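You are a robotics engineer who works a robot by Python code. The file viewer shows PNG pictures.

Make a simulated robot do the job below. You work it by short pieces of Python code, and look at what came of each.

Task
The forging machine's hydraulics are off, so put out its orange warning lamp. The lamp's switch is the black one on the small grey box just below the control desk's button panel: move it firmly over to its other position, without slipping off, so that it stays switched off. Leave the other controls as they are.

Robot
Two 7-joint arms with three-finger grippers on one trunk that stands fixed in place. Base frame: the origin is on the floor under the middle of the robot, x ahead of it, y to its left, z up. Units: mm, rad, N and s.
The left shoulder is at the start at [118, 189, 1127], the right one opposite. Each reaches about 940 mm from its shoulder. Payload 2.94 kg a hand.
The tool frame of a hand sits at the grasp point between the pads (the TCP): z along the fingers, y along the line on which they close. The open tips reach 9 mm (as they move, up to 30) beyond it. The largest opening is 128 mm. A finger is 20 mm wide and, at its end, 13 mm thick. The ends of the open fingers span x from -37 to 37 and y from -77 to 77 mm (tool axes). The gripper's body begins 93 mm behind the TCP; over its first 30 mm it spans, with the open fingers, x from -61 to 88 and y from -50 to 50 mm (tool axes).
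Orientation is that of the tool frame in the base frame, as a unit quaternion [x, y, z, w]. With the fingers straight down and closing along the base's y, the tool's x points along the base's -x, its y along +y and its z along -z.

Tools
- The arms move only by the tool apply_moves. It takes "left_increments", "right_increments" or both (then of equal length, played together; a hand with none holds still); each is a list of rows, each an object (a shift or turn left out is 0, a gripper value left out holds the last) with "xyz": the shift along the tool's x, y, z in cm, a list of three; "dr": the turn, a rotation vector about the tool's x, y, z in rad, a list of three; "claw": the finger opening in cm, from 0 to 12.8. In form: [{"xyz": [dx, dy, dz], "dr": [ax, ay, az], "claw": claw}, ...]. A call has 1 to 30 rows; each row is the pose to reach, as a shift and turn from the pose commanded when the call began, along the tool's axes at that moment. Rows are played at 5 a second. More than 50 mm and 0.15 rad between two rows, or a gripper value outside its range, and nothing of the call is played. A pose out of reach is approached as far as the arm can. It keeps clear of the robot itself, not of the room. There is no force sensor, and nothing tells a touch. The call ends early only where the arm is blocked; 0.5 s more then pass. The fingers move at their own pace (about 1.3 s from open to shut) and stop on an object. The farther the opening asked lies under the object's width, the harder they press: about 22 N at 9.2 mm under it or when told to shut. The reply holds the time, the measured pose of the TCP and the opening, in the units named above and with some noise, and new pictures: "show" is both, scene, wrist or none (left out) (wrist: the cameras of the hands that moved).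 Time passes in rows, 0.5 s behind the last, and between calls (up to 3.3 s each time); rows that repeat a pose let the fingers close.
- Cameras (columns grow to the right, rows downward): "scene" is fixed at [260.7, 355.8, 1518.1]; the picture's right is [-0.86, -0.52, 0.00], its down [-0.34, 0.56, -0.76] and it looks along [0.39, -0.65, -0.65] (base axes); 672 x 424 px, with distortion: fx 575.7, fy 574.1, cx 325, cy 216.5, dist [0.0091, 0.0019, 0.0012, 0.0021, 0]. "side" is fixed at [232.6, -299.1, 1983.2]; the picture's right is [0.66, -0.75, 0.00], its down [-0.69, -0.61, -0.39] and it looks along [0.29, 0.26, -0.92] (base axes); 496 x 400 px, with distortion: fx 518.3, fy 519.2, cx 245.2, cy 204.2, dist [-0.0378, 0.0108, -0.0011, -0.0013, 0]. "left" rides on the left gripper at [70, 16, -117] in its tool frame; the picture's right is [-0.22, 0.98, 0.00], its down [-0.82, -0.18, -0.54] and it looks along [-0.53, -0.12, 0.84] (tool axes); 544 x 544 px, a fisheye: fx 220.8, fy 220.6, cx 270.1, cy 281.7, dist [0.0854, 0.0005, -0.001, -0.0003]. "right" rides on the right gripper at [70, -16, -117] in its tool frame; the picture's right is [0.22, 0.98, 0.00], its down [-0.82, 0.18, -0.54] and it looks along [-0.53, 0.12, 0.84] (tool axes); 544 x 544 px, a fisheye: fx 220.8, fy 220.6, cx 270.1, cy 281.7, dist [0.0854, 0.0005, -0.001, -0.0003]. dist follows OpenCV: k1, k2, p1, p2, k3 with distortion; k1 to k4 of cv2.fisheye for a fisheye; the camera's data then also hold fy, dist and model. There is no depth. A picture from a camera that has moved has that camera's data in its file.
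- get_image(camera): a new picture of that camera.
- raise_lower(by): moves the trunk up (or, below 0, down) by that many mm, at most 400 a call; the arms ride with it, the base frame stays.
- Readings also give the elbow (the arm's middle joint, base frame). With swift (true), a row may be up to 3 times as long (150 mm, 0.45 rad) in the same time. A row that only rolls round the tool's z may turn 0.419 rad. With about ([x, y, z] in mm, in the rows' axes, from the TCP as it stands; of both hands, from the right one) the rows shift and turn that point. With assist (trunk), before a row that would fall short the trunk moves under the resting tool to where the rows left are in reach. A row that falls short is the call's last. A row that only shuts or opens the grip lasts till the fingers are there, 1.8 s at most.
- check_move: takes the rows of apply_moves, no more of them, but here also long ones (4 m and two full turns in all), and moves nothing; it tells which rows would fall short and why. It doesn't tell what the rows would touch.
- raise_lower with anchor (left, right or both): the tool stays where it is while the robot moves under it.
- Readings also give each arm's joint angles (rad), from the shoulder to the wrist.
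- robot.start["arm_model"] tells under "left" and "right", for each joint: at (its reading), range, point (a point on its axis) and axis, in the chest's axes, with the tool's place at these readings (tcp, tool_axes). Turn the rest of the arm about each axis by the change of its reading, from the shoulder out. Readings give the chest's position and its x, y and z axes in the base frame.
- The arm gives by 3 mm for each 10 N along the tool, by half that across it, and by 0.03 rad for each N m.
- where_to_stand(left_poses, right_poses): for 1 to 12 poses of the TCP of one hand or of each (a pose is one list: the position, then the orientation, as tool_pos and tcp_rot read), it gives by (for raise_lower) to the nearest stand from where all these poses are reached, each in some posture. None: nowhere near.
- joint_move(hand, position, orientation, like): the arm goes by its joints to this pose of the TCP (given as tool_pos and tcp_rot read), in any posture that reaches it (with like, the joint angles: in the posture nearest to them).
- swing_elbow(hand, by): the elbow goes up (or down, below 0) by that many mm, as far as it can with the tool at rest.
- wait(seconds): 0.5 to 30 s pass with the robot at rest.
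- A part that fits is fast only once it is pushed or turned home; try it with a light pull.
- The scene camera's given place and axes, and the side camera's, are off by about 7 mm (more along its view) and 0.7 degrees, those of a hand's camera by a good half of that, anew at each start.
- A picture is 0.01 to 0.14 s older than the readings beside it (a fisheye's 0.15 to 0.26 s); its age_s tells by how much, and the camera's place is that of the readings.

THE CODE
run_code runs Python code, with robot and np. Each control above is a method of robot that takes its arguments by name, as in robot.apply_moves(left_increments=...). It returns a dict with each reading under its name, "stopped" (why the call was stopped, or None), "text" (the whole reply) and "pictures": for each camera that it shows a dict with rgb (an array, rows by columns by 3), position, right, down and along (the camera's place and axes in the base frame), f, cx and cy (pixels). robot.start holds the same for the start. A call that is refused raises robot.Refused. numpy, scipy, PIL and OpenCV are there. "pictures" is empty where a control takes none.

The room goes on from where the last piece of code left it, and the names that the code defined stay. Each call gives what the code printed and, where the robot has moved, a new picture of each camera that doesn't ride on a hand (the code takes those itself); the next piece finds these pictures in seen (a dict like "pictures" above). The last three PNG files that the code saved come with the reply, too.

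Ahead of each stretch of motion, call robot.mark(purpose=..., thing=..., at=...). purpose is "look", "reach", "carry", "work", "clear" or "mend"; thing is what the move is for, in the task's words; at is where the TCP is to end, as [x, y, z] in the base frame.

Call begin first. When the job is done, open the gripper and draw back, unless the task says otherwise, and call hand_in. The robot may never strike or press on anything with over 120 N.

Request:
begin()

```text
The code runs in /workdir/runs/start0.
t: 0.0
left_tool_pos: [564.6, 147.0, 1118.8]
left_tcp_rot: [-0.001, 1.0, -0.001, 0.0]
left_grip_width: 128.0
left_joint angles: [2.169, 1.21, -0.942, 1.721, -1.286, 1.993, -2.039]
left_elbow: [401.1, 404.0, 1211.9]
right_tool_pos: [433.1, -226.3, 1135.5]
right_tcp_rot: [0.001, 1.0, 0.001, -0.001]
right_grip_width: 128.1
right_joint angles: [2.039, 1.576, -0.696, 2.101, -1.012, 2.011, -1.946]
right_elbow: [299.9, -496.2, 1216.9]
trunk travel left (down, up): [-325.0, 222.0]
chest position: [69.3, -0.7, 1120.2]
chest axes: [[0.8356, 0.0, -0.5493], [0.0, 1.0, 0.0], [0.5493, 0.0, 0.8356]]
at 0 s; pictures: scene, side
```

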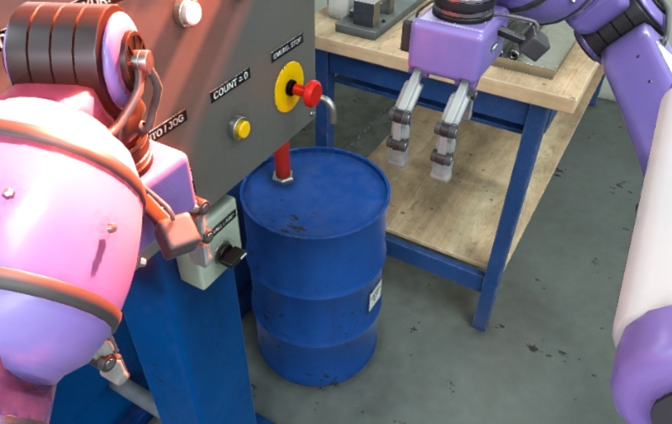

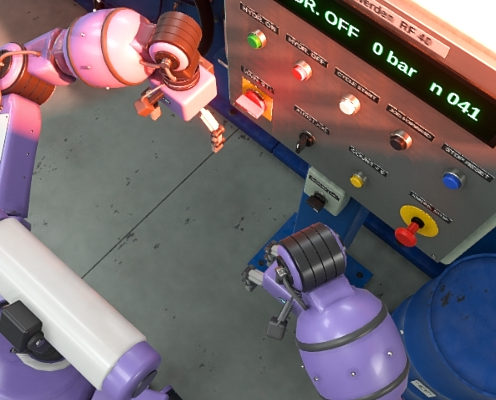

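```python
from PIL import Image
import cv2, json
print({k:(v if k not in ('pictures',) else list(v)) for k,v in robot.start.items()})
P={}
for c in ['scene','side','left','right']:
    r=robot.get_image(camera=c)
    p=r['pictures'][c]; P[c]=p
    print(c,{k:v for k,v in p.items() if k!='rgb'})
def crop(p,box,s,name):
    im=Image.fromarray(p['rgb']).crop(box); im=im.resize((im.width*s,im.height*s),Image.BICUBIC); im.save(name)
Image.fromarray(np.hstack([P['left']['rgb'],P['right']['rgb']])).resize((2176,1088),Image.BICUBIC).save('w.png')
crop(P['scene'],(160,170,280,310),7,'a.png')
crop(P['side'],(280,140,380,240),9,'b.png')
```

```text
{'stopped': None, 'text': 't: 0.0\nleft_tool_pos: [564.6, 147.0, 1118.8]\nleft_tcp_rot: [-0.001, 1.0, -0.001, 0.0]\nleft_grip_width: 128.0\nleft_joint angles: [2.169, 1.21, -0.942, 1.721, -1.286, 1.993, -2.039]\nleft_elbow: [401.1, 404.0, 1211.9]\nright_tool_pos: [433.1, -226.3, 1135.5]\nright_tcp_rot: [0.001, 1.0, 0.001, -0.001]\nright_grip_width: 128.1\nright_joint angles: [2.039, 1.576, -0.696, 2.101, -1.012, 2.011, -1.946]\nright_elbow: [299.9, -496.2, 1216.9]\ntrunk travel left (down, up): [-325.0, 222.0]\nchest position: [69.3, -0.7, 1120.2]\nchest axes: [[0.8356, 0.0, -0.5493], [0.0, 1.0, 0.0], [0.5493, 0.0, 0.8356]]', 't': 0.0, 'left_tool_pos': [564.6, 147.0, 1118.8], 'left_tcp_rot': [-0.001, 1.0, -0.001, 0.0], 'left_grip_width': 128.0, 'left_joint angles': [2.169, 1.21, -0.942, 1.721, -1.286, 1.993, -2.039], 'left_elbow': [401.1, 404.0, 1211.9], 'right_tool_pos': [433.1, -226.3, 1135.5], 'right_tcp_rot': [0.001, 1.0, 0.001, -0.001], 'right_grip_width': 128.1, 'right_joint angles': [2.039, 1.576, -0.696, 2.101, -1.012, 2.011, -1.946], 'right_elbow': [299.9, -496.2, 1216.9], 'trunk travel left (down, up)': [-325.0, 222.0], 'chest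 position': [69.3, -0.7, 1120.2], 'chest axes': [[0.8356, 0.0, -0.5493], [0.0, 1.0, 0.0], [0.5493, 0.0, 0.8356]], 'pictures': ['scene', 'right', 'left', 'side'], 'arm_model': {'left': {'at': [2.17032, 1.20882, -0.943, 1.7202, -1.28578, 1.99334, -2.03785], 'range': [[-1.15192, 2.96706], [-0.40143, 2.56563], [-2.56563, 2.56563], [0.03491, 2.51327], [-2.86234, 2.86234], [-2.00713, 2.00713], [-3.00197, 3.00197]], 'point': [[20.0, 125.6, 0.0], [37.8, 188.6, 32.2], [93.2, 259.7, 93.9], [228.7, 402.9, 258.3], [257.9, 332.2, 340.0], [284.9, 146.2, 470.0], [315.1, 146.2, 424.1]], 'axis': [[0.0, -0.9553, -0.2955], [-0.5642, -0.244, 0.7887], [-0.5075, -0.651, -0.5644], [0.8392, -0.2248, -0.4953], [-0.1179, 0.8139, -0.569], [0.7455, 0.451, 0.4907], [-0.55, 0.0005, 0.8352]], 'slides': [False, False, False, False, False, False, False], 'tcp': [415.8, 146.1, 271.3], 'tool_axes': [[-0.8352, -0.0009, -0.55], [-0.0005, 1.0, -0.0009], [0.55, -0.0005, -0.8352]]}, 'right': {'at': [2.0382, 1.57586, -0.69656, 2.10103, -1.01159, 2.00992, -1.94534], 'range': [[-1.15192, 2.96706], [-0.40143, 2.56563], [-2.56563, 2.56563], [0.03491, 2.51327], [-2.86234, 2.86234], [-2.00713, 2.00713], [-3.00197, 3.00197]], 'point': [[20.0, -125.6, 0.0], [39.3, -189.3, 29.9], [67.6, -284.9, 74.4], [140.0, -493.5, 205.3], [154.9, -419.4, 287.9], [164.8, -227.1, 410.9], [195.0, -227.1, 365.0]], 'axis': [[0.0, -0.9553, 0.2955], [0.4505, -0.2638, -0.8529], [0.2595, -0.8754, 0.4078], [-0.9443, -0.1414, 0.2972], [0.0434, 0.8415, 0.5385], [-0.7775, 0.367, -0.5107], [0.5493, 0.0011, -0.8356]], 'slides': [False, False, False, False, False, False, False], 'tcp': [295.6, -226.8, 212.1], 'tool_axes': [[-0.8356, 0.0011, -0.5493], [0.0003, 1.0, 0.0016], [0.5493, 0.0011, -0.8356]]}}}
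scene {'position': array([ 260.7,  355.8, 1518.1]), 'right': array([-0.8556, -0.5176,  0.    ]), 'down': array([-0.3383,  0.5592, -0.7569]), 'along': array([ 0.3918, -0.6476, -0.6536]), 'f': 575.7, 'cx': 325.0, 'cy': 216.5, 'fy': 574.1, 'dist': array([0.0091, 0.0019, 0.0012, 0.0021, 0.    ]), 'model': 'radial', 'age_s': 0.034}
side {'position': array([ 232.6, -299.1, 1983.2]), 'right': array([ 0.6641, -0.7476,  0.    ]), 'down': array([-0.687 , -0.6103, -0.3945]), 'along': array([ 0.2949,  0.262 , -0.9189]), 'f': 518.3, 'cx': 245.2, 'cy': 204.2, 'fy': 519.2, 'dist': array([-0.0378,  0.0108, -0.0011, -0.0013,  0.    ]), 'model': 'radial', 'age_s': 0.086}
left {'position': array([ 494.1,  163. , 1235.4]), 'right': array([ 2.135e-01,  9.770e-01, -2.000e-04]), 'down': array([ 0.8211, -0.1793,  0.542 ]), 'along': array([ 0.5294, -0.1158, -0.8404]), 'f': 220.8, 'cx': 270.1, 'cy': 281.7, 'fy': 220.6, 'dist': array([ 0.0854,  0.0005, -0.001 , -0.0003]), 'model': 'fisheye', 'age_s': 0.196}
right {'position': array([ 361.4, -241.7, 1253.5]), 'right': array([-0.2127,  0.9771,  0.0012]), 'down': array([0.8216, 0.1783, 0.5415]), 'along': array([ 0.5288,  0.1161, -0.8408]), 'f': 220.8, 'cx': 270.1, 'cy': 281.7, 'fy': 220.6, 'dist': array([ 0.0854,  0.0005, -0.001 , -0.0003]), 'model': 'fisheye', 'age_s': 0.231}
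at 0 s; pictures: a.png, b.png
```

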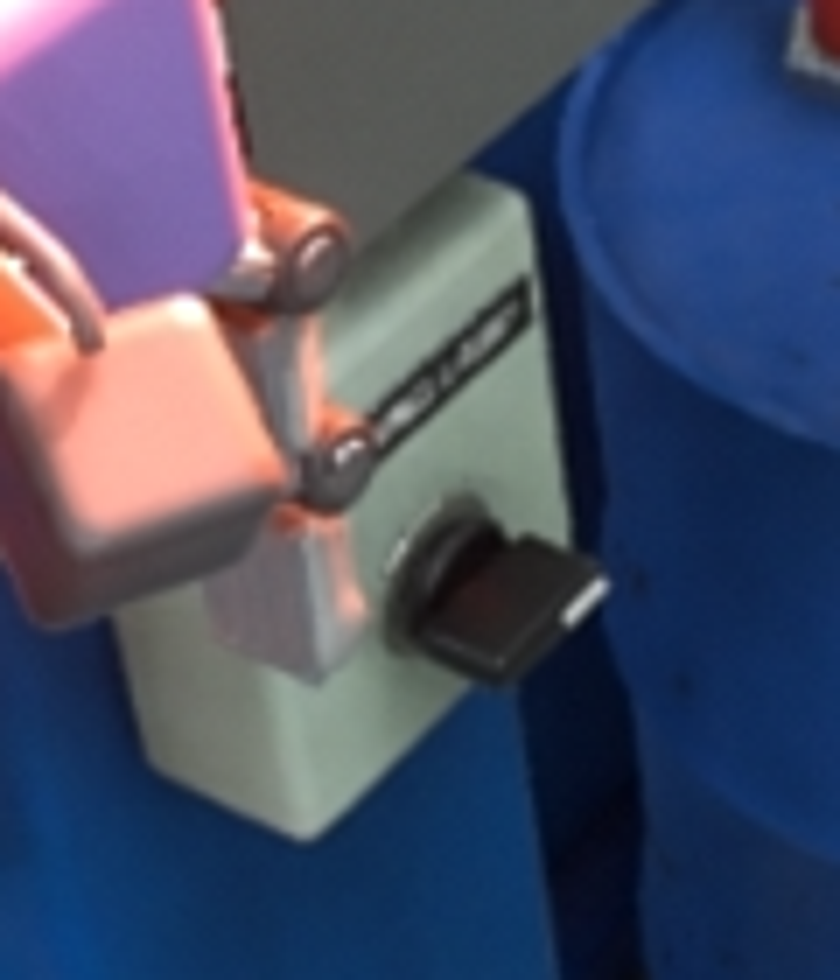

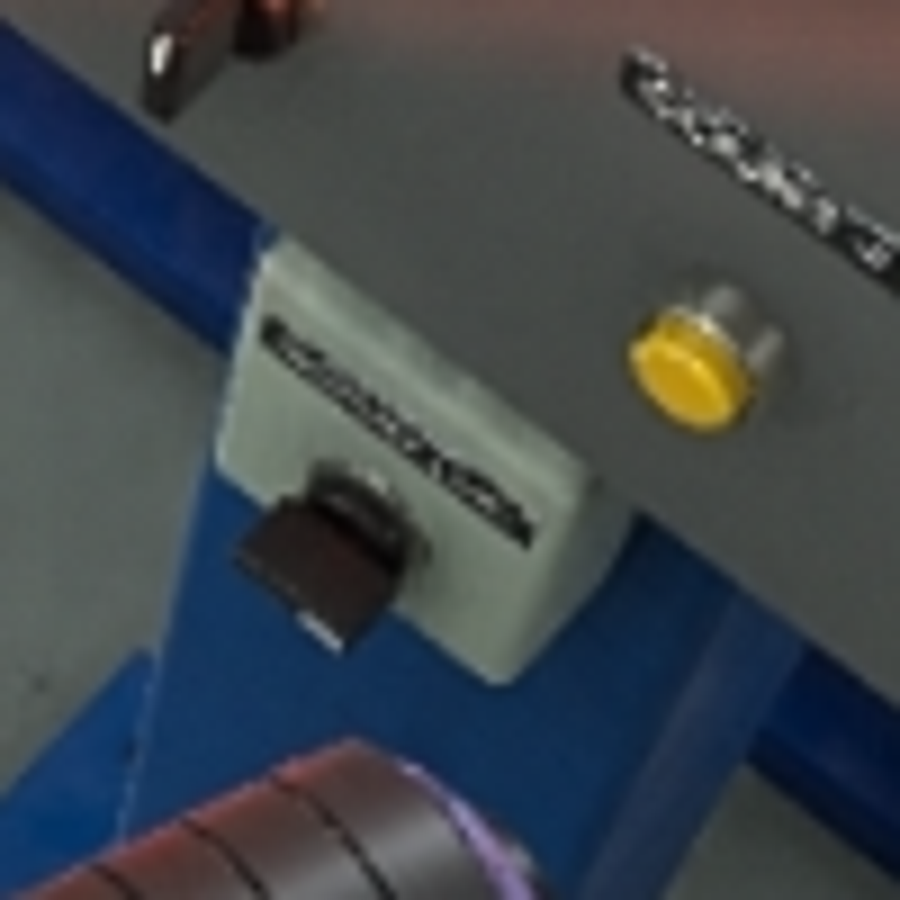

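View /workdir/runs/start0/w.png

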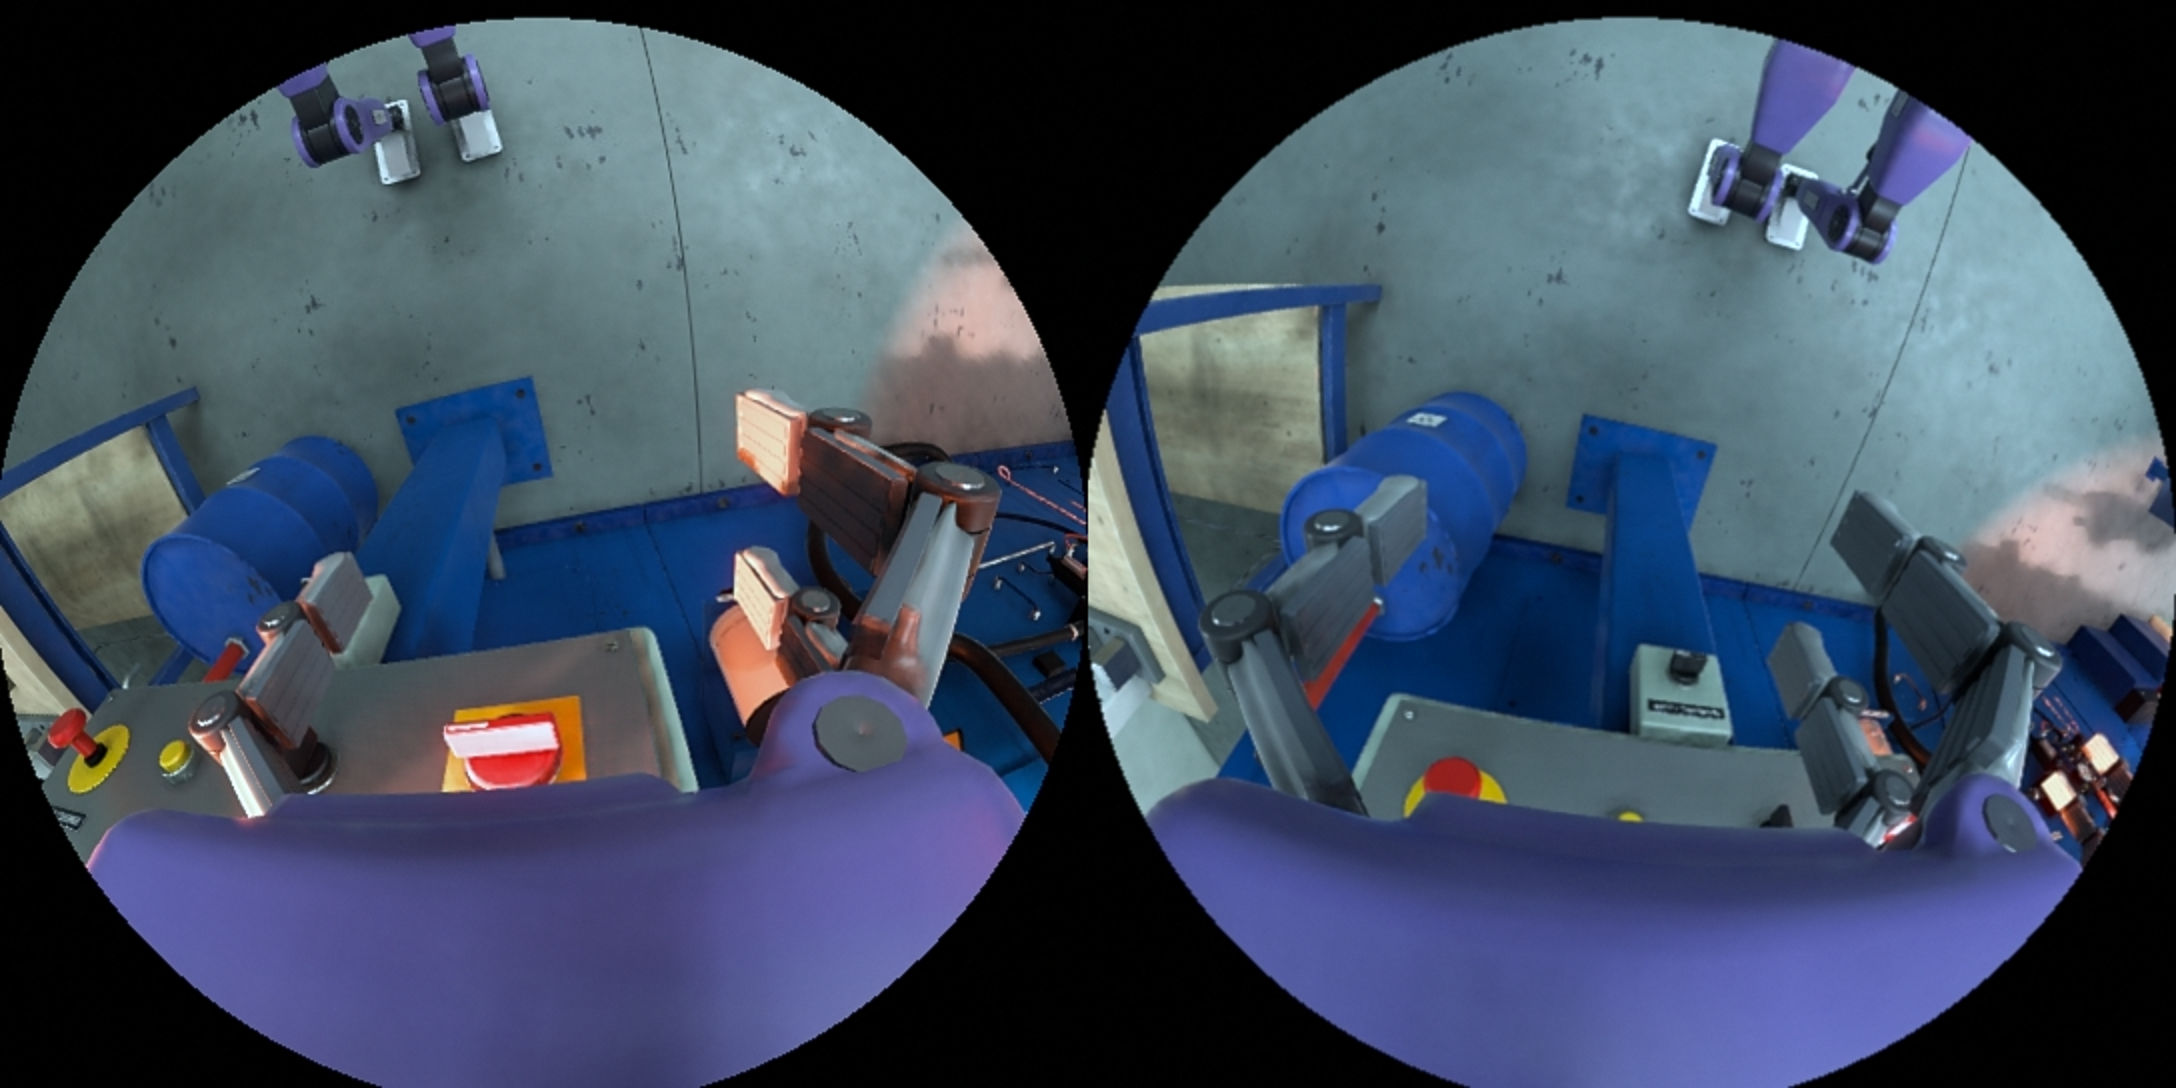

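```python
def avg(c,n=8):
    ims=[]
    for i in range(n):
        r=robot.get_image(camera=c); p=r['pictures'][c]; ims.append(p['rgb'].astype(float))
    p=dict(p); p['rgb']=np.clip(np.mean(ims,0),0,255).astype(np.uint8); p['t']=r.get('t')
    return p
for c in ['scene','side','right','left']:
    P[c]=avg(c); print(P[c]['t'])
def crop(p,box,s,name,gamma=1.0,grid=10):
    a=p['rgb'].astype(float)/255; a=(a**gamma*255).astype(np.uint8)
    im=Image.fromarray(a).crop(box); im=im.resize((im.width*s,im.height*s),Image.LANCZOS)
    from PIL import ImageDraw
    d=ImageDraw.Draw(im)
    if grid:
        for x in range((box[0]//grid+1)*grid,box[2],grid):
            X=(x-box[0]+0.5)*s; d.line([(X,0),(X,10)],fill=(255,255,0)); d.text((X+2,10),str(x),fill=(255,255,0))
        for y in range((box[1]//grid+1)*grid,box[3],grid):
            Y=(y-box[1]+0.5)*s; d.line([(0,Y),(10,Y)],fill=(255,255,0)); d.text((12,Y-5),str(y),fill=(255,255,0))
    if name: im.save(name)
    return im
crop(P['scene'],(190,210,260,295),12,'a.png',0.6)
crop(P['side'],(295,160,355,222),16,'b.png',0.6)
crop(P['right'],(260,312,335,382),14,'c.png',0.6)
```

```text
None
None
None
None
at 0 s; pictures: a.png, b.png, c.png
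```

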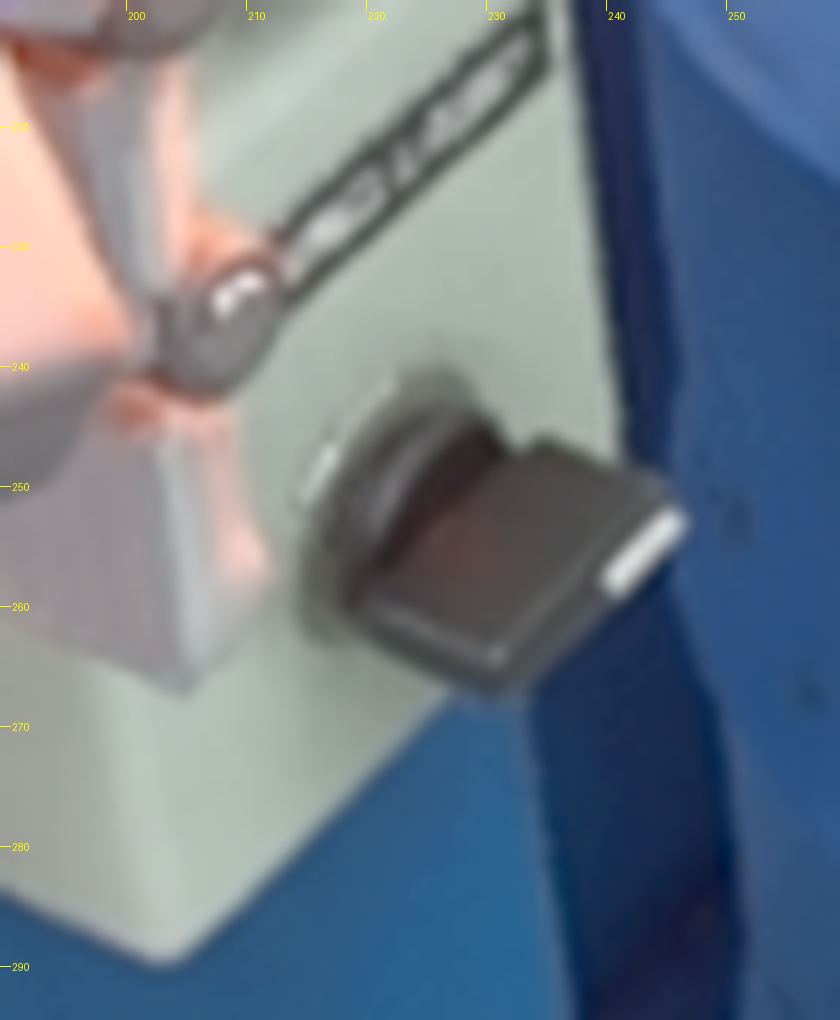

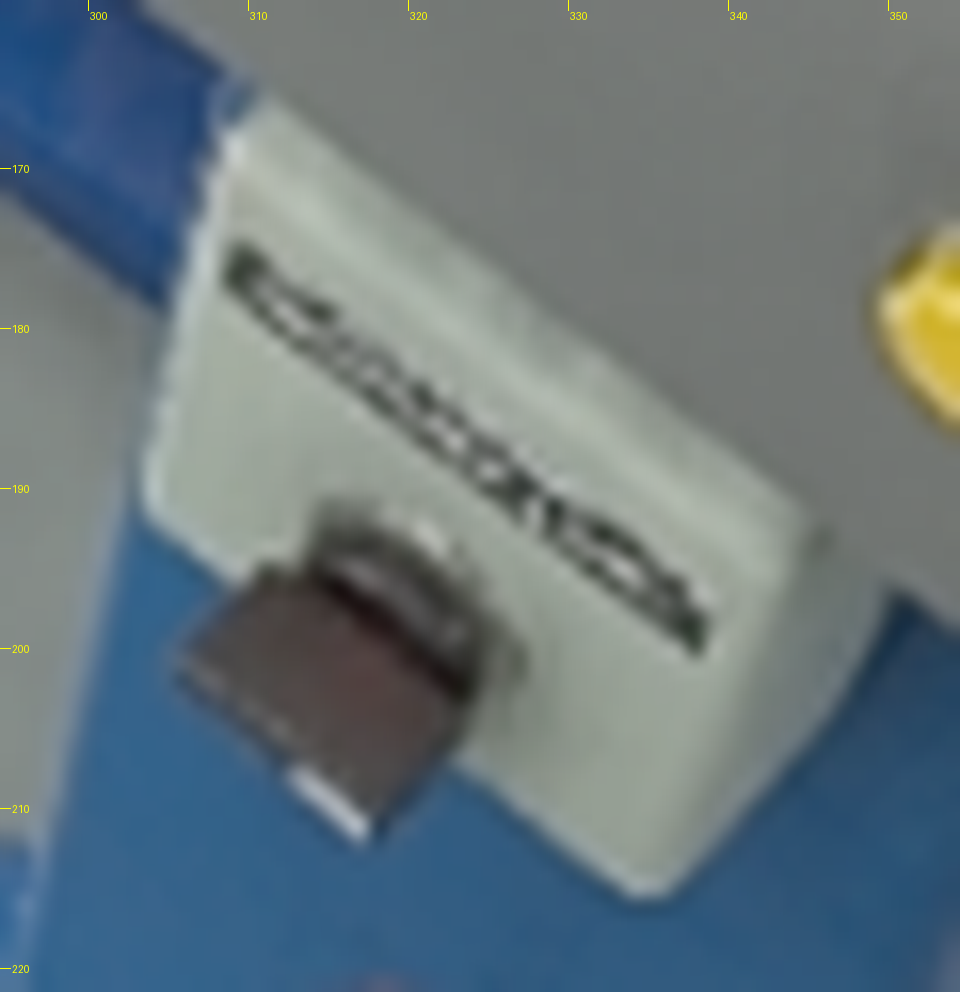

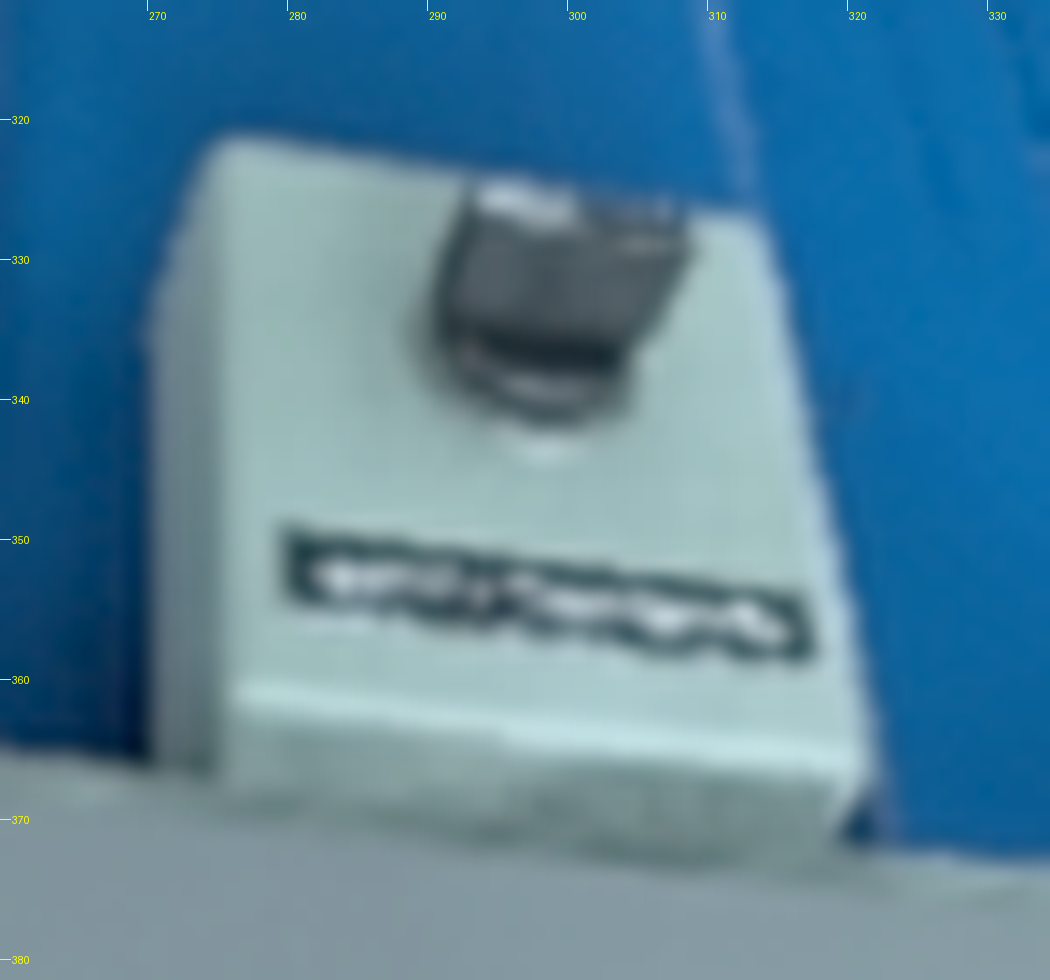

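```python
def Rm(p): return np.array([p['right'],p['down'],p['along']])
def K(p): return np.array([[p['f'],0,p['cx']],[0,p['fy'],p['cy']],[0,0,1.]])
def ray(p,u,v):
    pt=np.array([[[u,v]]],float)
    if p['model']=='fisheye': n=cv2.fisheye.undistortPoints(pt,K(p),np.array(p['dist'],float))[0,0]
    else: n=cv2.undistortPoints(pt,K(p),np.array(p['dist'],float))[0,0]
    d=Rm(p).T@np.array([n[0],n[1],1]); return np.array(p['position'],float),d/np.linalg.norm(d)
def proj(p,X):
    X=np.atleast_2d(X).astype(float); c=(X-p['position'])@Rm(p).T
    if p['model']=='fisheye':
        r=np.hypot(c[:,0],c[:,1]); th=np.arctan2(r,c[:,2]); k=p['dist']
        td=th*(1+k[0]*th**2+k[1]*th**4+k[2]*th**6+k[3]*th**8)
        return np.c_[p['cx']+p['f']*td*c[:,0]/r,p['cy']+p['fy']*td*c[:,1]/r]
    return cv2.projectPoints(c,np.zeros(3),np.zeros(3),K(p),np.array(p['dist'],float))[0][:,0]
def tri(obs):
    A=np.zeros((3,3));b=np.zeros(3);rs=[]
    for p,u,v in obs:
        o,d=ray(p,u,v); M=np.eye(3)-np.outer(d,d); A+=M;b+=M@o; rs.append((o,M))
    X=np.linalg.solve(A,b); return X.round(1),[round(float(np.linalg.norm(M@(X-o))),1) for o,M in rs]
S,D,R_=P['scene'],P['side'],P['right']
pts={'white_mid':[(S,243.2,255.3),(D,315,209.6),(R_,297.2,325.8)],
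'white_out':[(S,246,252.3),(D,317.3,211.5),(R_,293.8,325.2)],
'white_in':[(S,240.2,258.4),(D,312.7,207.7),(R_,300.6,326.4)],
'front_left_top':[(S,230.7,264.2),(D,305.8,200.6),(R_,308,329)],
'label_right':[(S,234.8,212.8),(D,338.2,199),(R_,279.7,351.7)],
'label_left':[(D,308.9,176.1),(R_,317.6,356.2)],
'box_bl':[(S,203.5,289.5),(D,303.8,191),(R_,313.7,327)],
'box_br':[(D,335,215.5),(R_,275.3,321.5)],
'box_tr':[(S,235,199),(D,343,195.5),(R_,276,361)],
'box_tl':[(D,309,169),(R_,320.5,365.5)],
'topmark':[(S,216.5,248.5),(D,321.3,193),(R_,298.3,343.3)],
'yellow':[(S,243.5,129),(D,356.5,182),],
'estop':[(S,314,94),(D,405,238),(R_,182,389)],
}
for k,o in pts.items(): print(k,tri(o), tri(o[1:]) if len(o)>2 else '')
crop(P['side'],(200,0,496,300),4,'a.png',0.8,50)
crop(P['scene'],(100,0,400,300),4,'b.png',0.8,50)
```

```text
white_mid (array([ 681.4, -112.8,  902.9]), [6.8, 8.1, 2.3]) (array([ 665.7, -119.2,  921.8]), [2.0, 2.0])
white_out (array([ 681.5, -120.2,  902.7]), [7.0, 8.0, 1.8]) (array([ 666.1, -126.1,  920.8]), [1.6, 1.6])
white_in (array([ 681.5, -105.4,  902.9]), [6.6, 8.4, 2.8]) (array([ 665.3, -112.4,  922.8]), [2.3, 2.3])
front_left_top (array([683.6, -85.6, 906. ]), [6.7, 7.3, 0.8]) (array([669.9, -91.9, 921.5]), [0.1, 0.1])
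label_right (array([ 715.9, -144. ,  951. ]), [6.1, 8.3, 2.5]) (array([ 699.5, -149.5,  968.3]), [1.3, 1.3])
label_left (array([699.9, -68.3, 968.4]), [1.3, 1.3]) 
box_bl (array([717.8, -55. , 860. ]), [6.7, 7.7, 2.8]) (array([702.9, -62.4, 877.5]), [2.3, 2.3])
box_br (array([ 704.1, -155.8,  875.9]), [1.4, 1.4]) 
box_tr (array([ 718.7, -150.8,  973.4]), [5.4, 7.8, 3.3]) (array([ 702.8, -156. ,  989.9]), [0.6, 0.6])
box_tl (array([704.5, -62.8, 988. ]), [0.7, 0.7]) 
topmark (array([720.3, -98.6, 913.1]), [5.9, 9.9, 4.7]) (array([ 699.1, -108.1,  939.4]), [1.6, 1.6])
yellow (array([ 703.7, -170.2, 1087.5]), [6.7, 6.7]) 
estop (array([ 672.4, -305.6, 1089.9]), [6.8, 8.5, 3.3]) (array([ 659.6, -305.8, 1099.5]), [2.4, 2.4])
at 0 s; pictures: a.png, b.png
```

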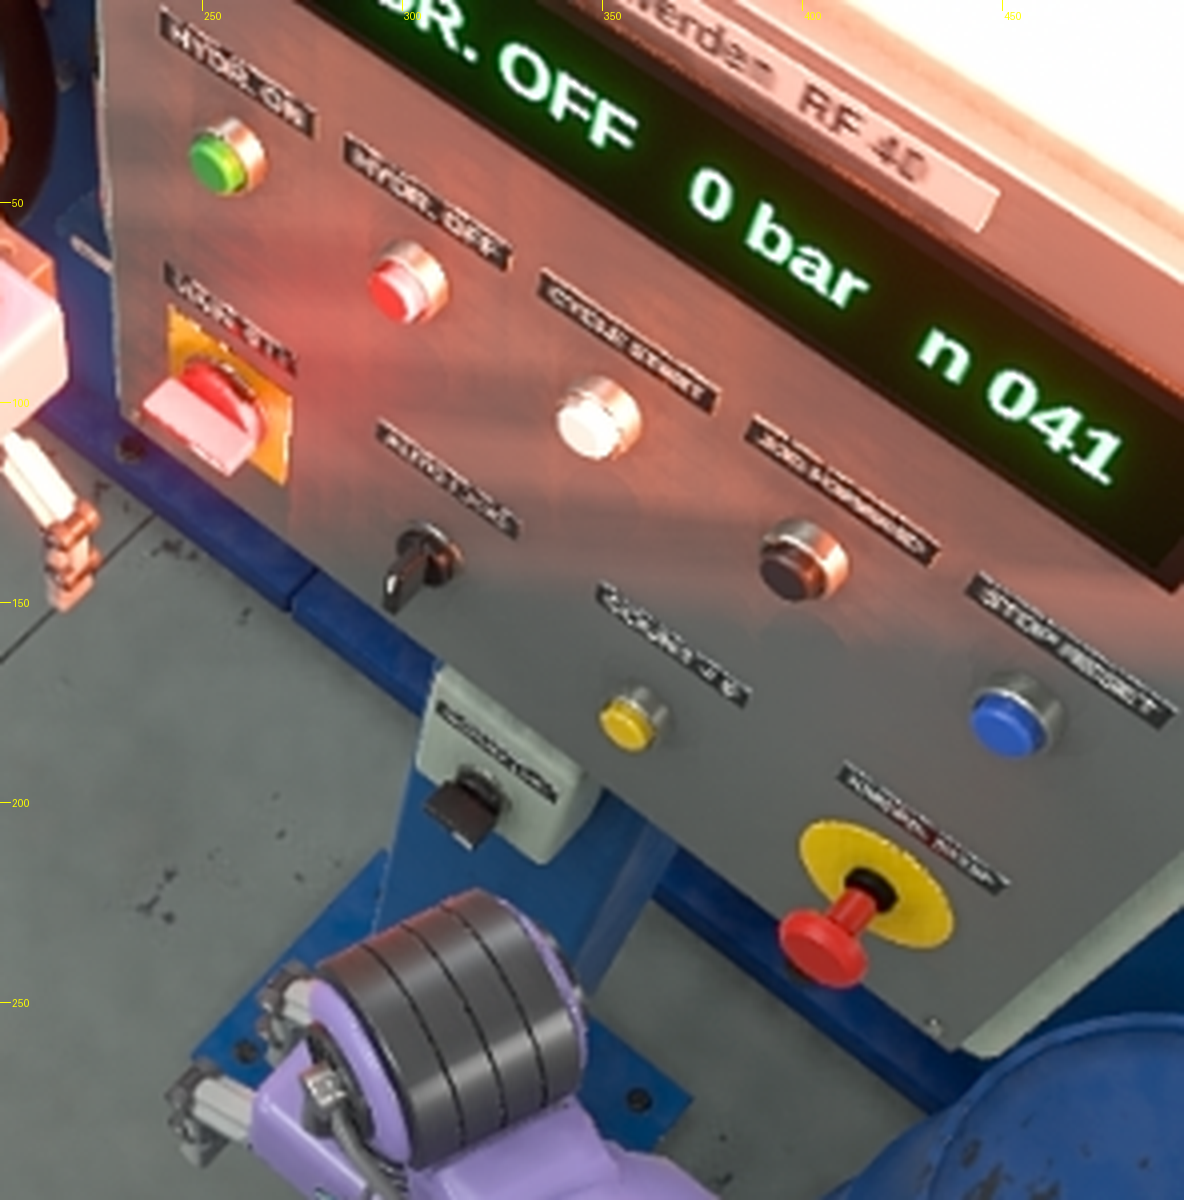

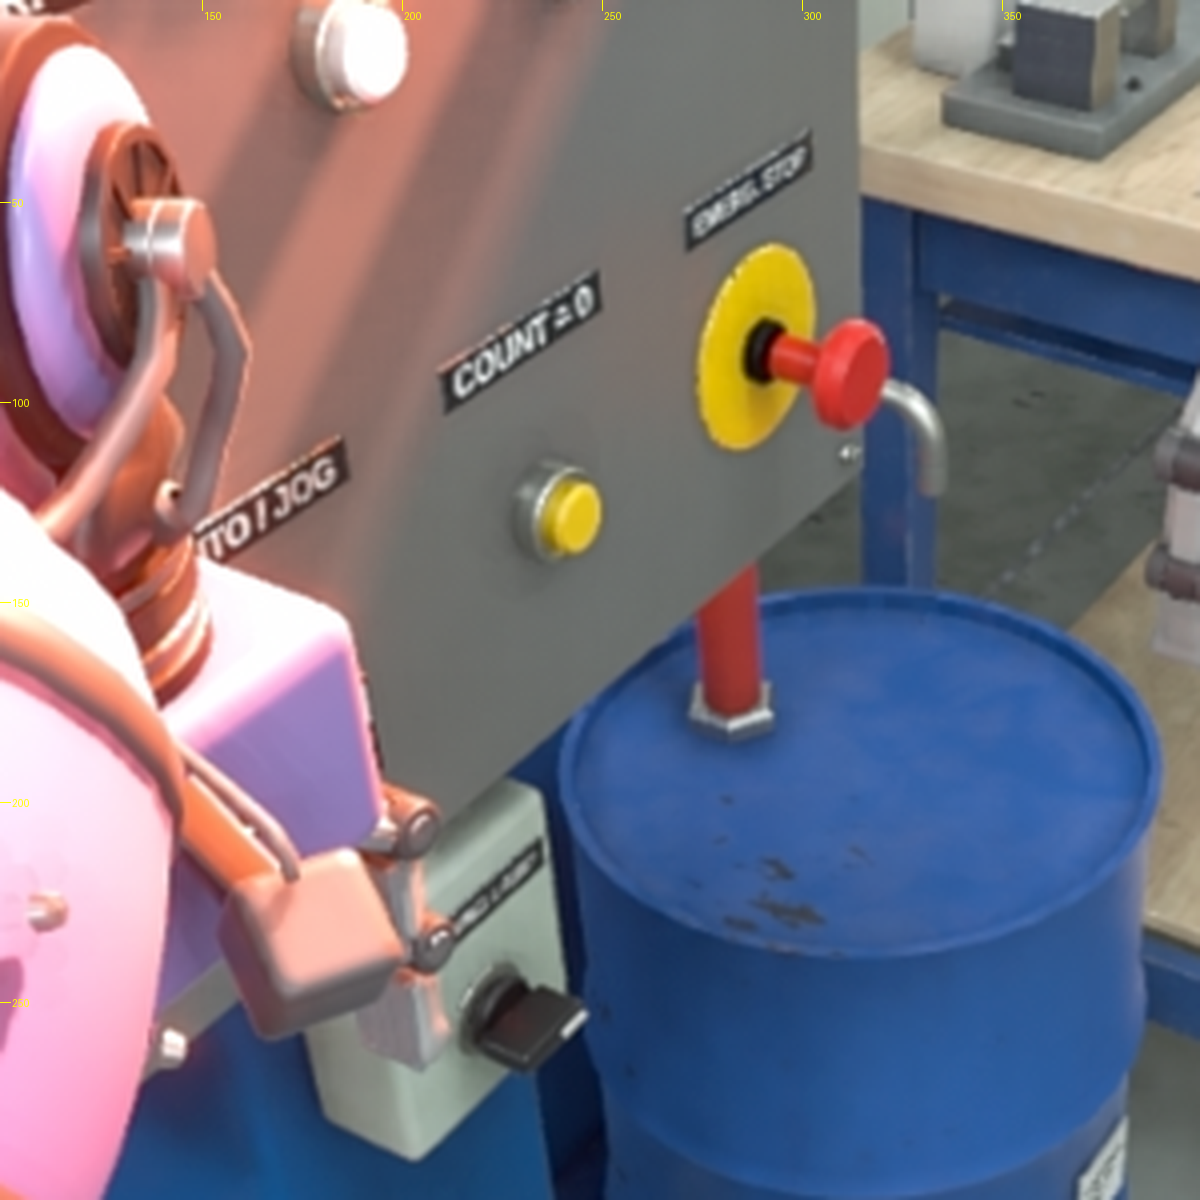

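```python
from scipy.spatial.transform import Rotation as Rot, Slerp
st=robot.start
cur={'p':np.array(st['right_tool_pos']),'R':Rot.from_quat([0,1,0,0])}
def rows_to(p0,R0,poses,claws=None):
    rows=[]
    for i,(p,R) in enumerate(poses):
        row={'xyz':list(map(float,R0.inv().apply(np.array(p)-p0)/10)),'dr':list(map(float,(R0.inv()*R).as_rotvec()))}
        if claws is not None and claws[i] is not None: row['claw']=float(claws[i])
        rows.append(row)
    return rows
def Rfrom(x,z):
    x=np.array(x,float);z=np.array(z,float);z/=np.linalg.norm(z);x-=z*(x@z);x/=np.linalg.norm(x)
    return Rot.from_matrix(np.c_[x,np.cross(z,x),z])
for name,x in [('camleft',[0,1,0]),('camright',[0,-1,0])]:
    Rg=Rfrom(x,[1,0,0])
    poses=[([570,-104,908],Rg),([690,-104,908],Rg),([690,-104,908],Rg*Rot.from_rotvec([0,0,-0.8])),([690,-104,908],Rg*Rot.from_rotvec([0,0,-1.7])),([590,-104,908],Rg*Rot.from_rotvec([0,0,-1.7]))]
    try:
        r=robot.check_move(right_increments=rows_to(cur['p'],cur['R'],poses)); print(name,r['text'])
    except Exception as e: print(name,e)
crop(P['right'],(20,200,544,450),3,'a.png',0.7,20)
crop(P['scene'],(360,0,560,200),5,'b.png',0.8,20)
crop(P['side'],(230,210,350,350),7,'c.png',0.8,20)
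```

```text
camleft right hand would fall short: row 1, 2, 3, 4, 5 (row 1: joint 2, 4 at its end (1 is at the shoulder); short by 164.0 mm and 1.187 rad; another posture of the arm reaches the last pose; with assist the robot looks for a place from which the rows are in reach)
camright right hand would fall short: row 1, 2, 3, 4, 5 (row 1: joint 4, 6 at its end (1 is at the shoulder); short by 173.0 mm and 1.257 rad; another posture of the arm reaches the last pose; with assist the robot looks for a place from which the rows are in reach)
at 0 s; pictures: scene, side, a.png, b.png, c.png
```

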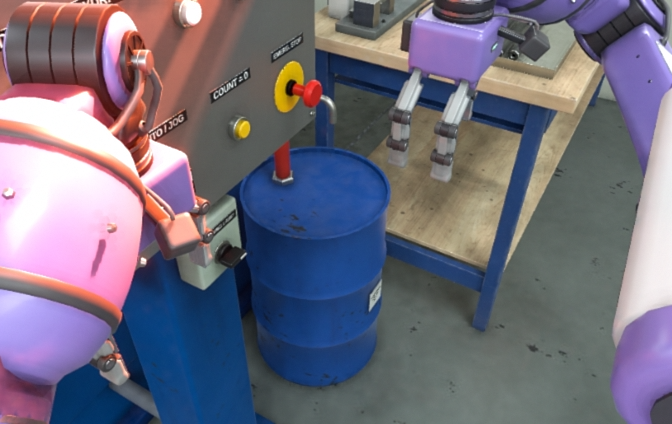

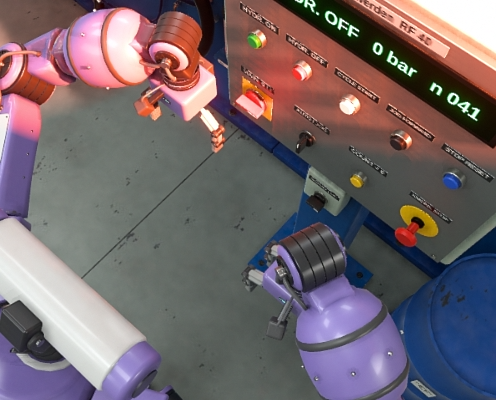

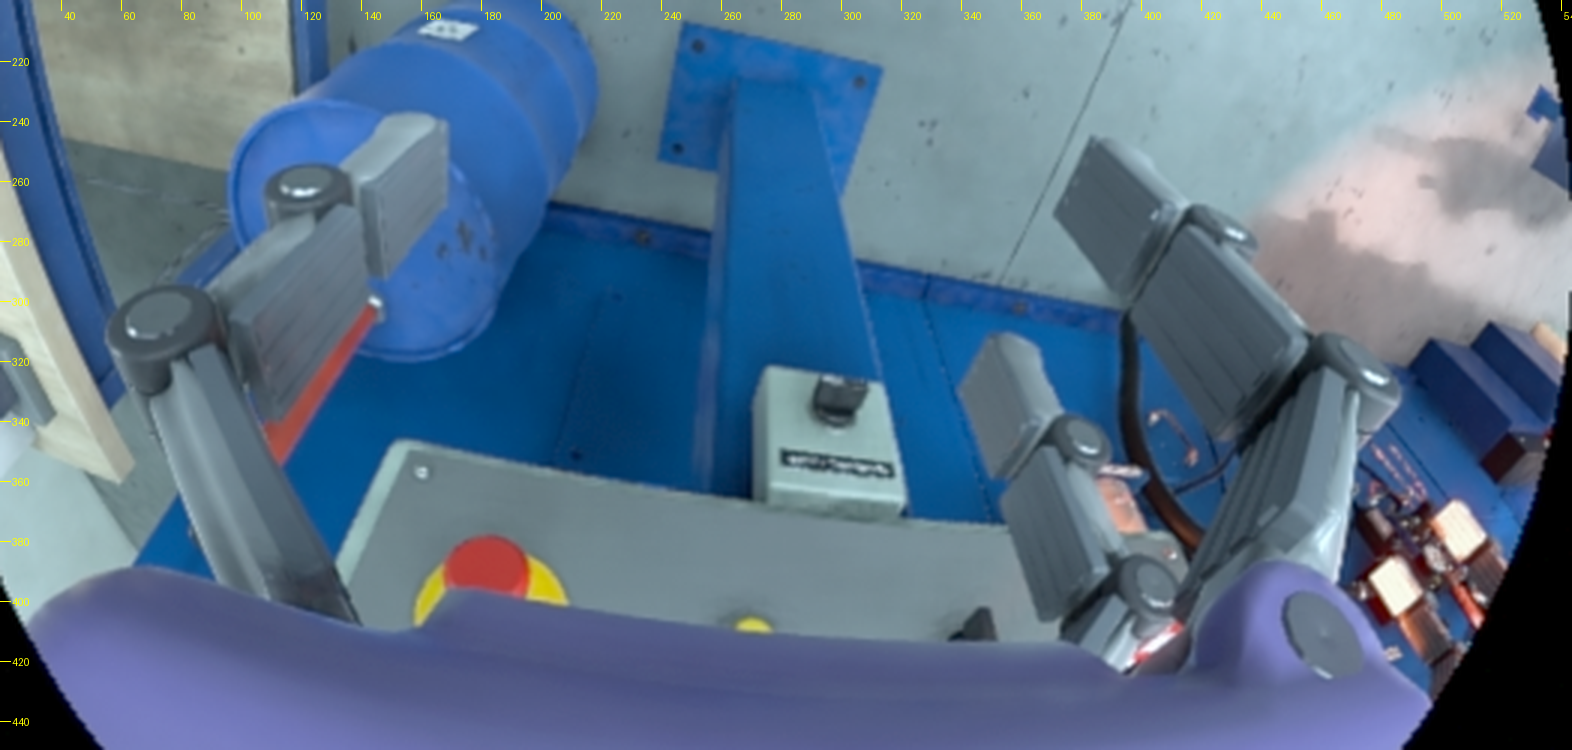

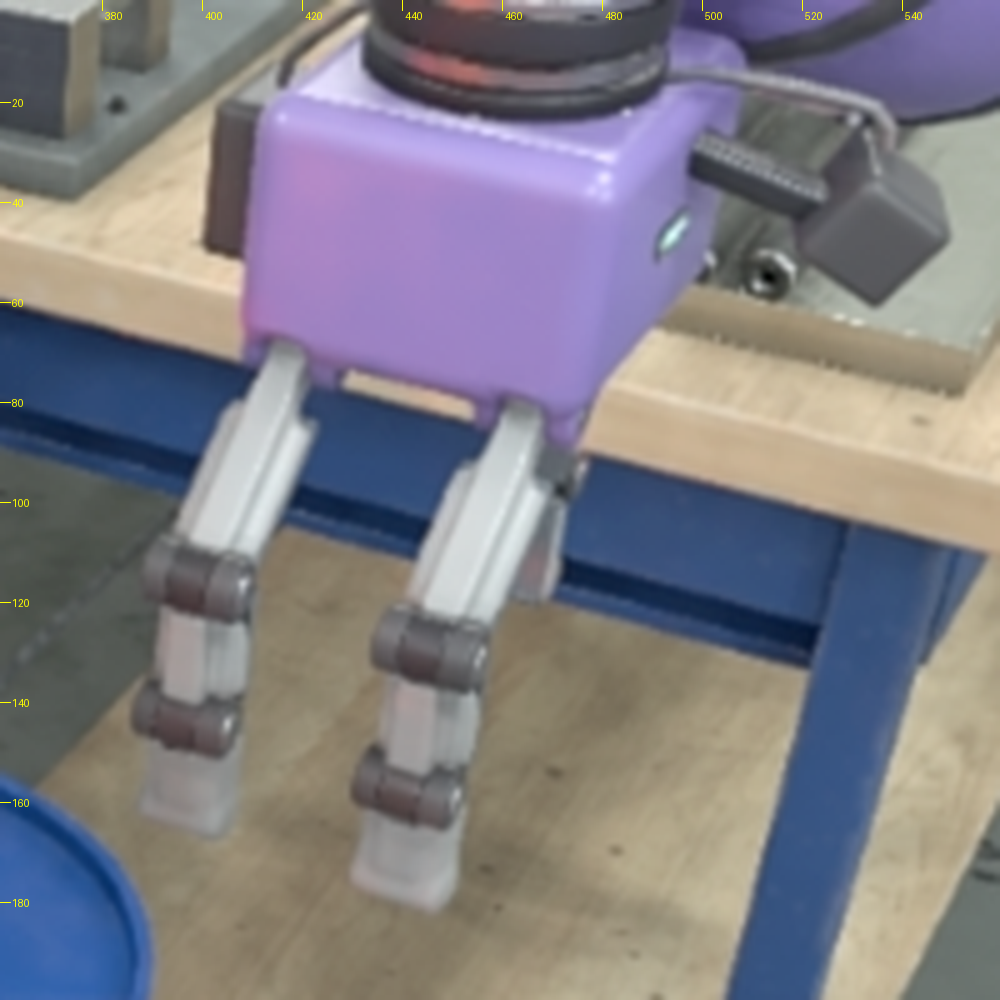

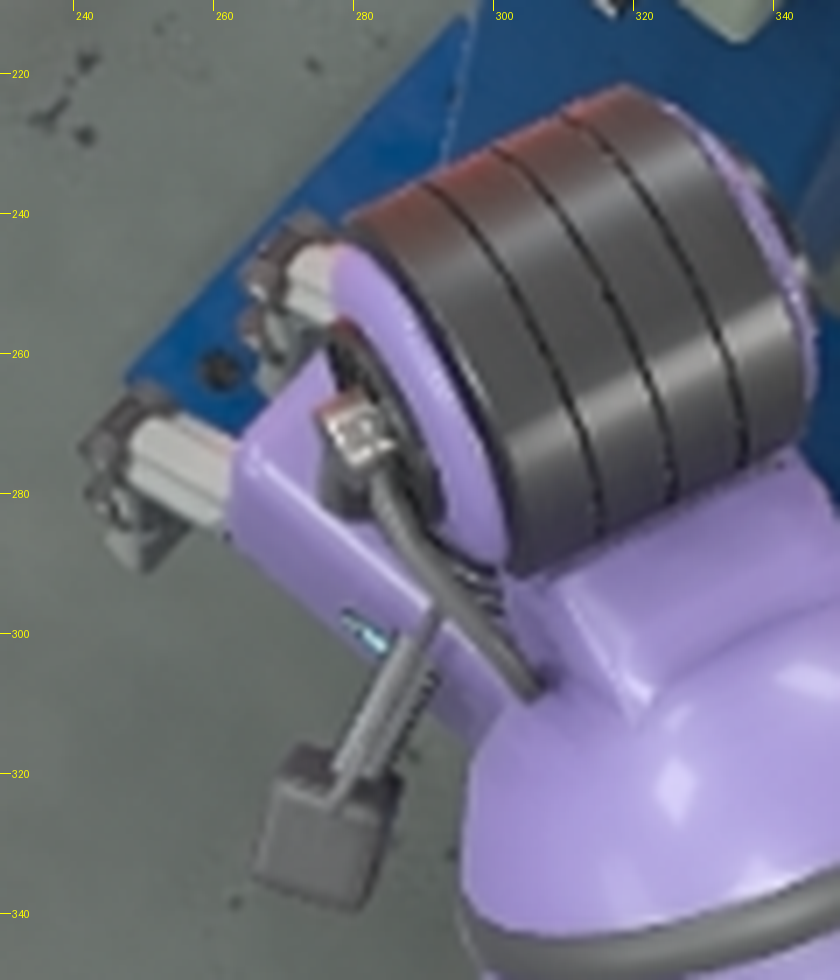

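```python
from scipy.optimize import least_squares
am=st['arm_model']['right']
CH_p=np.array(st['chest position']); CH_R=np.array(st['chest axes']).T
lo=np.array(am['range'])[:,0]; hi=np.array(am['range'])[:,1]
def fk(q,chp=None,chR=None,am=am,full=False):
    chp=CH_p if chp is None else chp; chR=CH_R if chR is None else chR
    Rc=np.eye(3); t=np.zeros(3); pts=[]
    for i in range(7):
        a=np.array(am['axis'][i]); a/=np.linalg.norm(a); pt=np.array(am['point'][i])
        pts.append(chp+chR@(Rc@pt+t))
        Ri=Rot.from_rotvec(a*(q[i]-am['at'][i])).as_matrix()
        t=t+Rc@(pt-Ri@pt); Rc=Rc@Ri
    p=chp+chR@(Rc@np.array(am['tcp'])+t); R=chR@Rc@np.array(am['tool_axes']).T
    return (p,Rot.from_matrix(R),np.array(pts)) if full else (p,Rot.from_matrix(R))
q0=np.array(st['right_joint angles'])
p,R,pts=fk(q0,full=True); print(p,R.as_quat(),pts.round())
def ik(p,R,qi,w=1.0,chp=None,chR=None):
    def f(q):
        a,b=fk(q,chp,chR); return np.r_[a-p,200*(b.inv()*R).as_rotvec(),w*(q-qi)]
    s=least_squares(f,np.clip(qi,lo+1e-3,hi-1e-3),bounds=(lo,hi)); return s.x,np.linalg.norm(s.fun[:6])
rng=np.random.default_rng(0)
for name,x in [('camleft',[0,1,0]),('camright',[0,-1,0])]:
    Rg=Rfrom(x,[1,0,0])
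    for X in (580,690):
        for k in range(6):
            qi=q0 if k==0 else rng.uniform(lo,hi)*0.6+0.4*(lo+hi)/2
            q,e=ik(np.array([X,-104,908]),Rg,qi)
            if e<2: print(name,X,k,q.round(2),fk(q,full=True)[2][3].round())
```

```text
[ 432.79651747 -227.71794972 1135.47061615] [2.39091999e-04 9.99999762e-01 1.89206671e-04 6.18175842e-04] [[  86. -126. 1109.]
 [ 119. -190. 1124.]
 [ 167. -286. 1145.]
 [ 299. -494. 1215.]
 [ 357. -420. 1276.]
 [ 432. -228. 1373.]
 [ 432. -228. 1318.]]
camleft 580 1 [ 1.1   1.01 -1.1   2.37  2.42  1.53 -0.03] [ 304. -439.  918.]
camleft 580 4 [ 0.41 -0.06 -0.17  2.34 -0.46 -0.62  1.82] [  52. -159.  745.]
camleft 690 2 [ 1.35  1.04 -1.18  2.09 -0.55 -1.37 -3.  ] [ 360. -423.  969.]
camleft 690 3 [ 1.53  1.08 -1.41  2.09 -0.5  -1.45 -2.87] [ 384. -418. 1012.]
camleft 690 4 [ 1.37  1.04 -1.21  2.09 -0.54 -1.38 -2.99] [ 363. -423.  974.]
camleft 690 5 [ 0.71  0.1  -0.1   2.06  2.66  0.67 -1.11] [ 171. -199.  747.]
camright 580 1 [ 0.88  0.88 -0.84  2.37 -0.76 -1.36 -0.21] [ 250. -425.  861.]
camright 580 2 [ 1.13  1.03 -1.14  2.38 -0.72 -1.55 -0.01] [ 311. -440.  927.]
camright 580 4 [ 0.41 -0.04 -0.18  2.34  2.66  0.63  1.85] [  54. -167.  744.]
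camright 580 5 [ 1.35  1.08 -1.39  2.38  2.48  1.67 -3.  ] [ 351. -435.  974.]
camright 690 1 [ 0.75 -0.38  0.24  2.06  0.   -0.53 -2.01] [147. -42. 778.]
camright 690 2 [ 0.71 -0.14  0.06  2.06  2.86  0.57  1.62] [ 153. -121.  752.]
camright 690 3 [ 0.73  0.22 -0.19  2.06 -0.55 -0.74 -0.93] [ 185. -240.  753.]
camright 690 4 [ 1.6   1.08 -1.49  2.09 -0.48 -1.48  0.32] [ 393. -414. 1028.]
camright 690 5 [ 0.72  0.15 -0.14  2.06 -0.52 -0.7  -1.03] [ 177. -217.  749.]
at 0 s; pictures: none, as the robot has not moved
```

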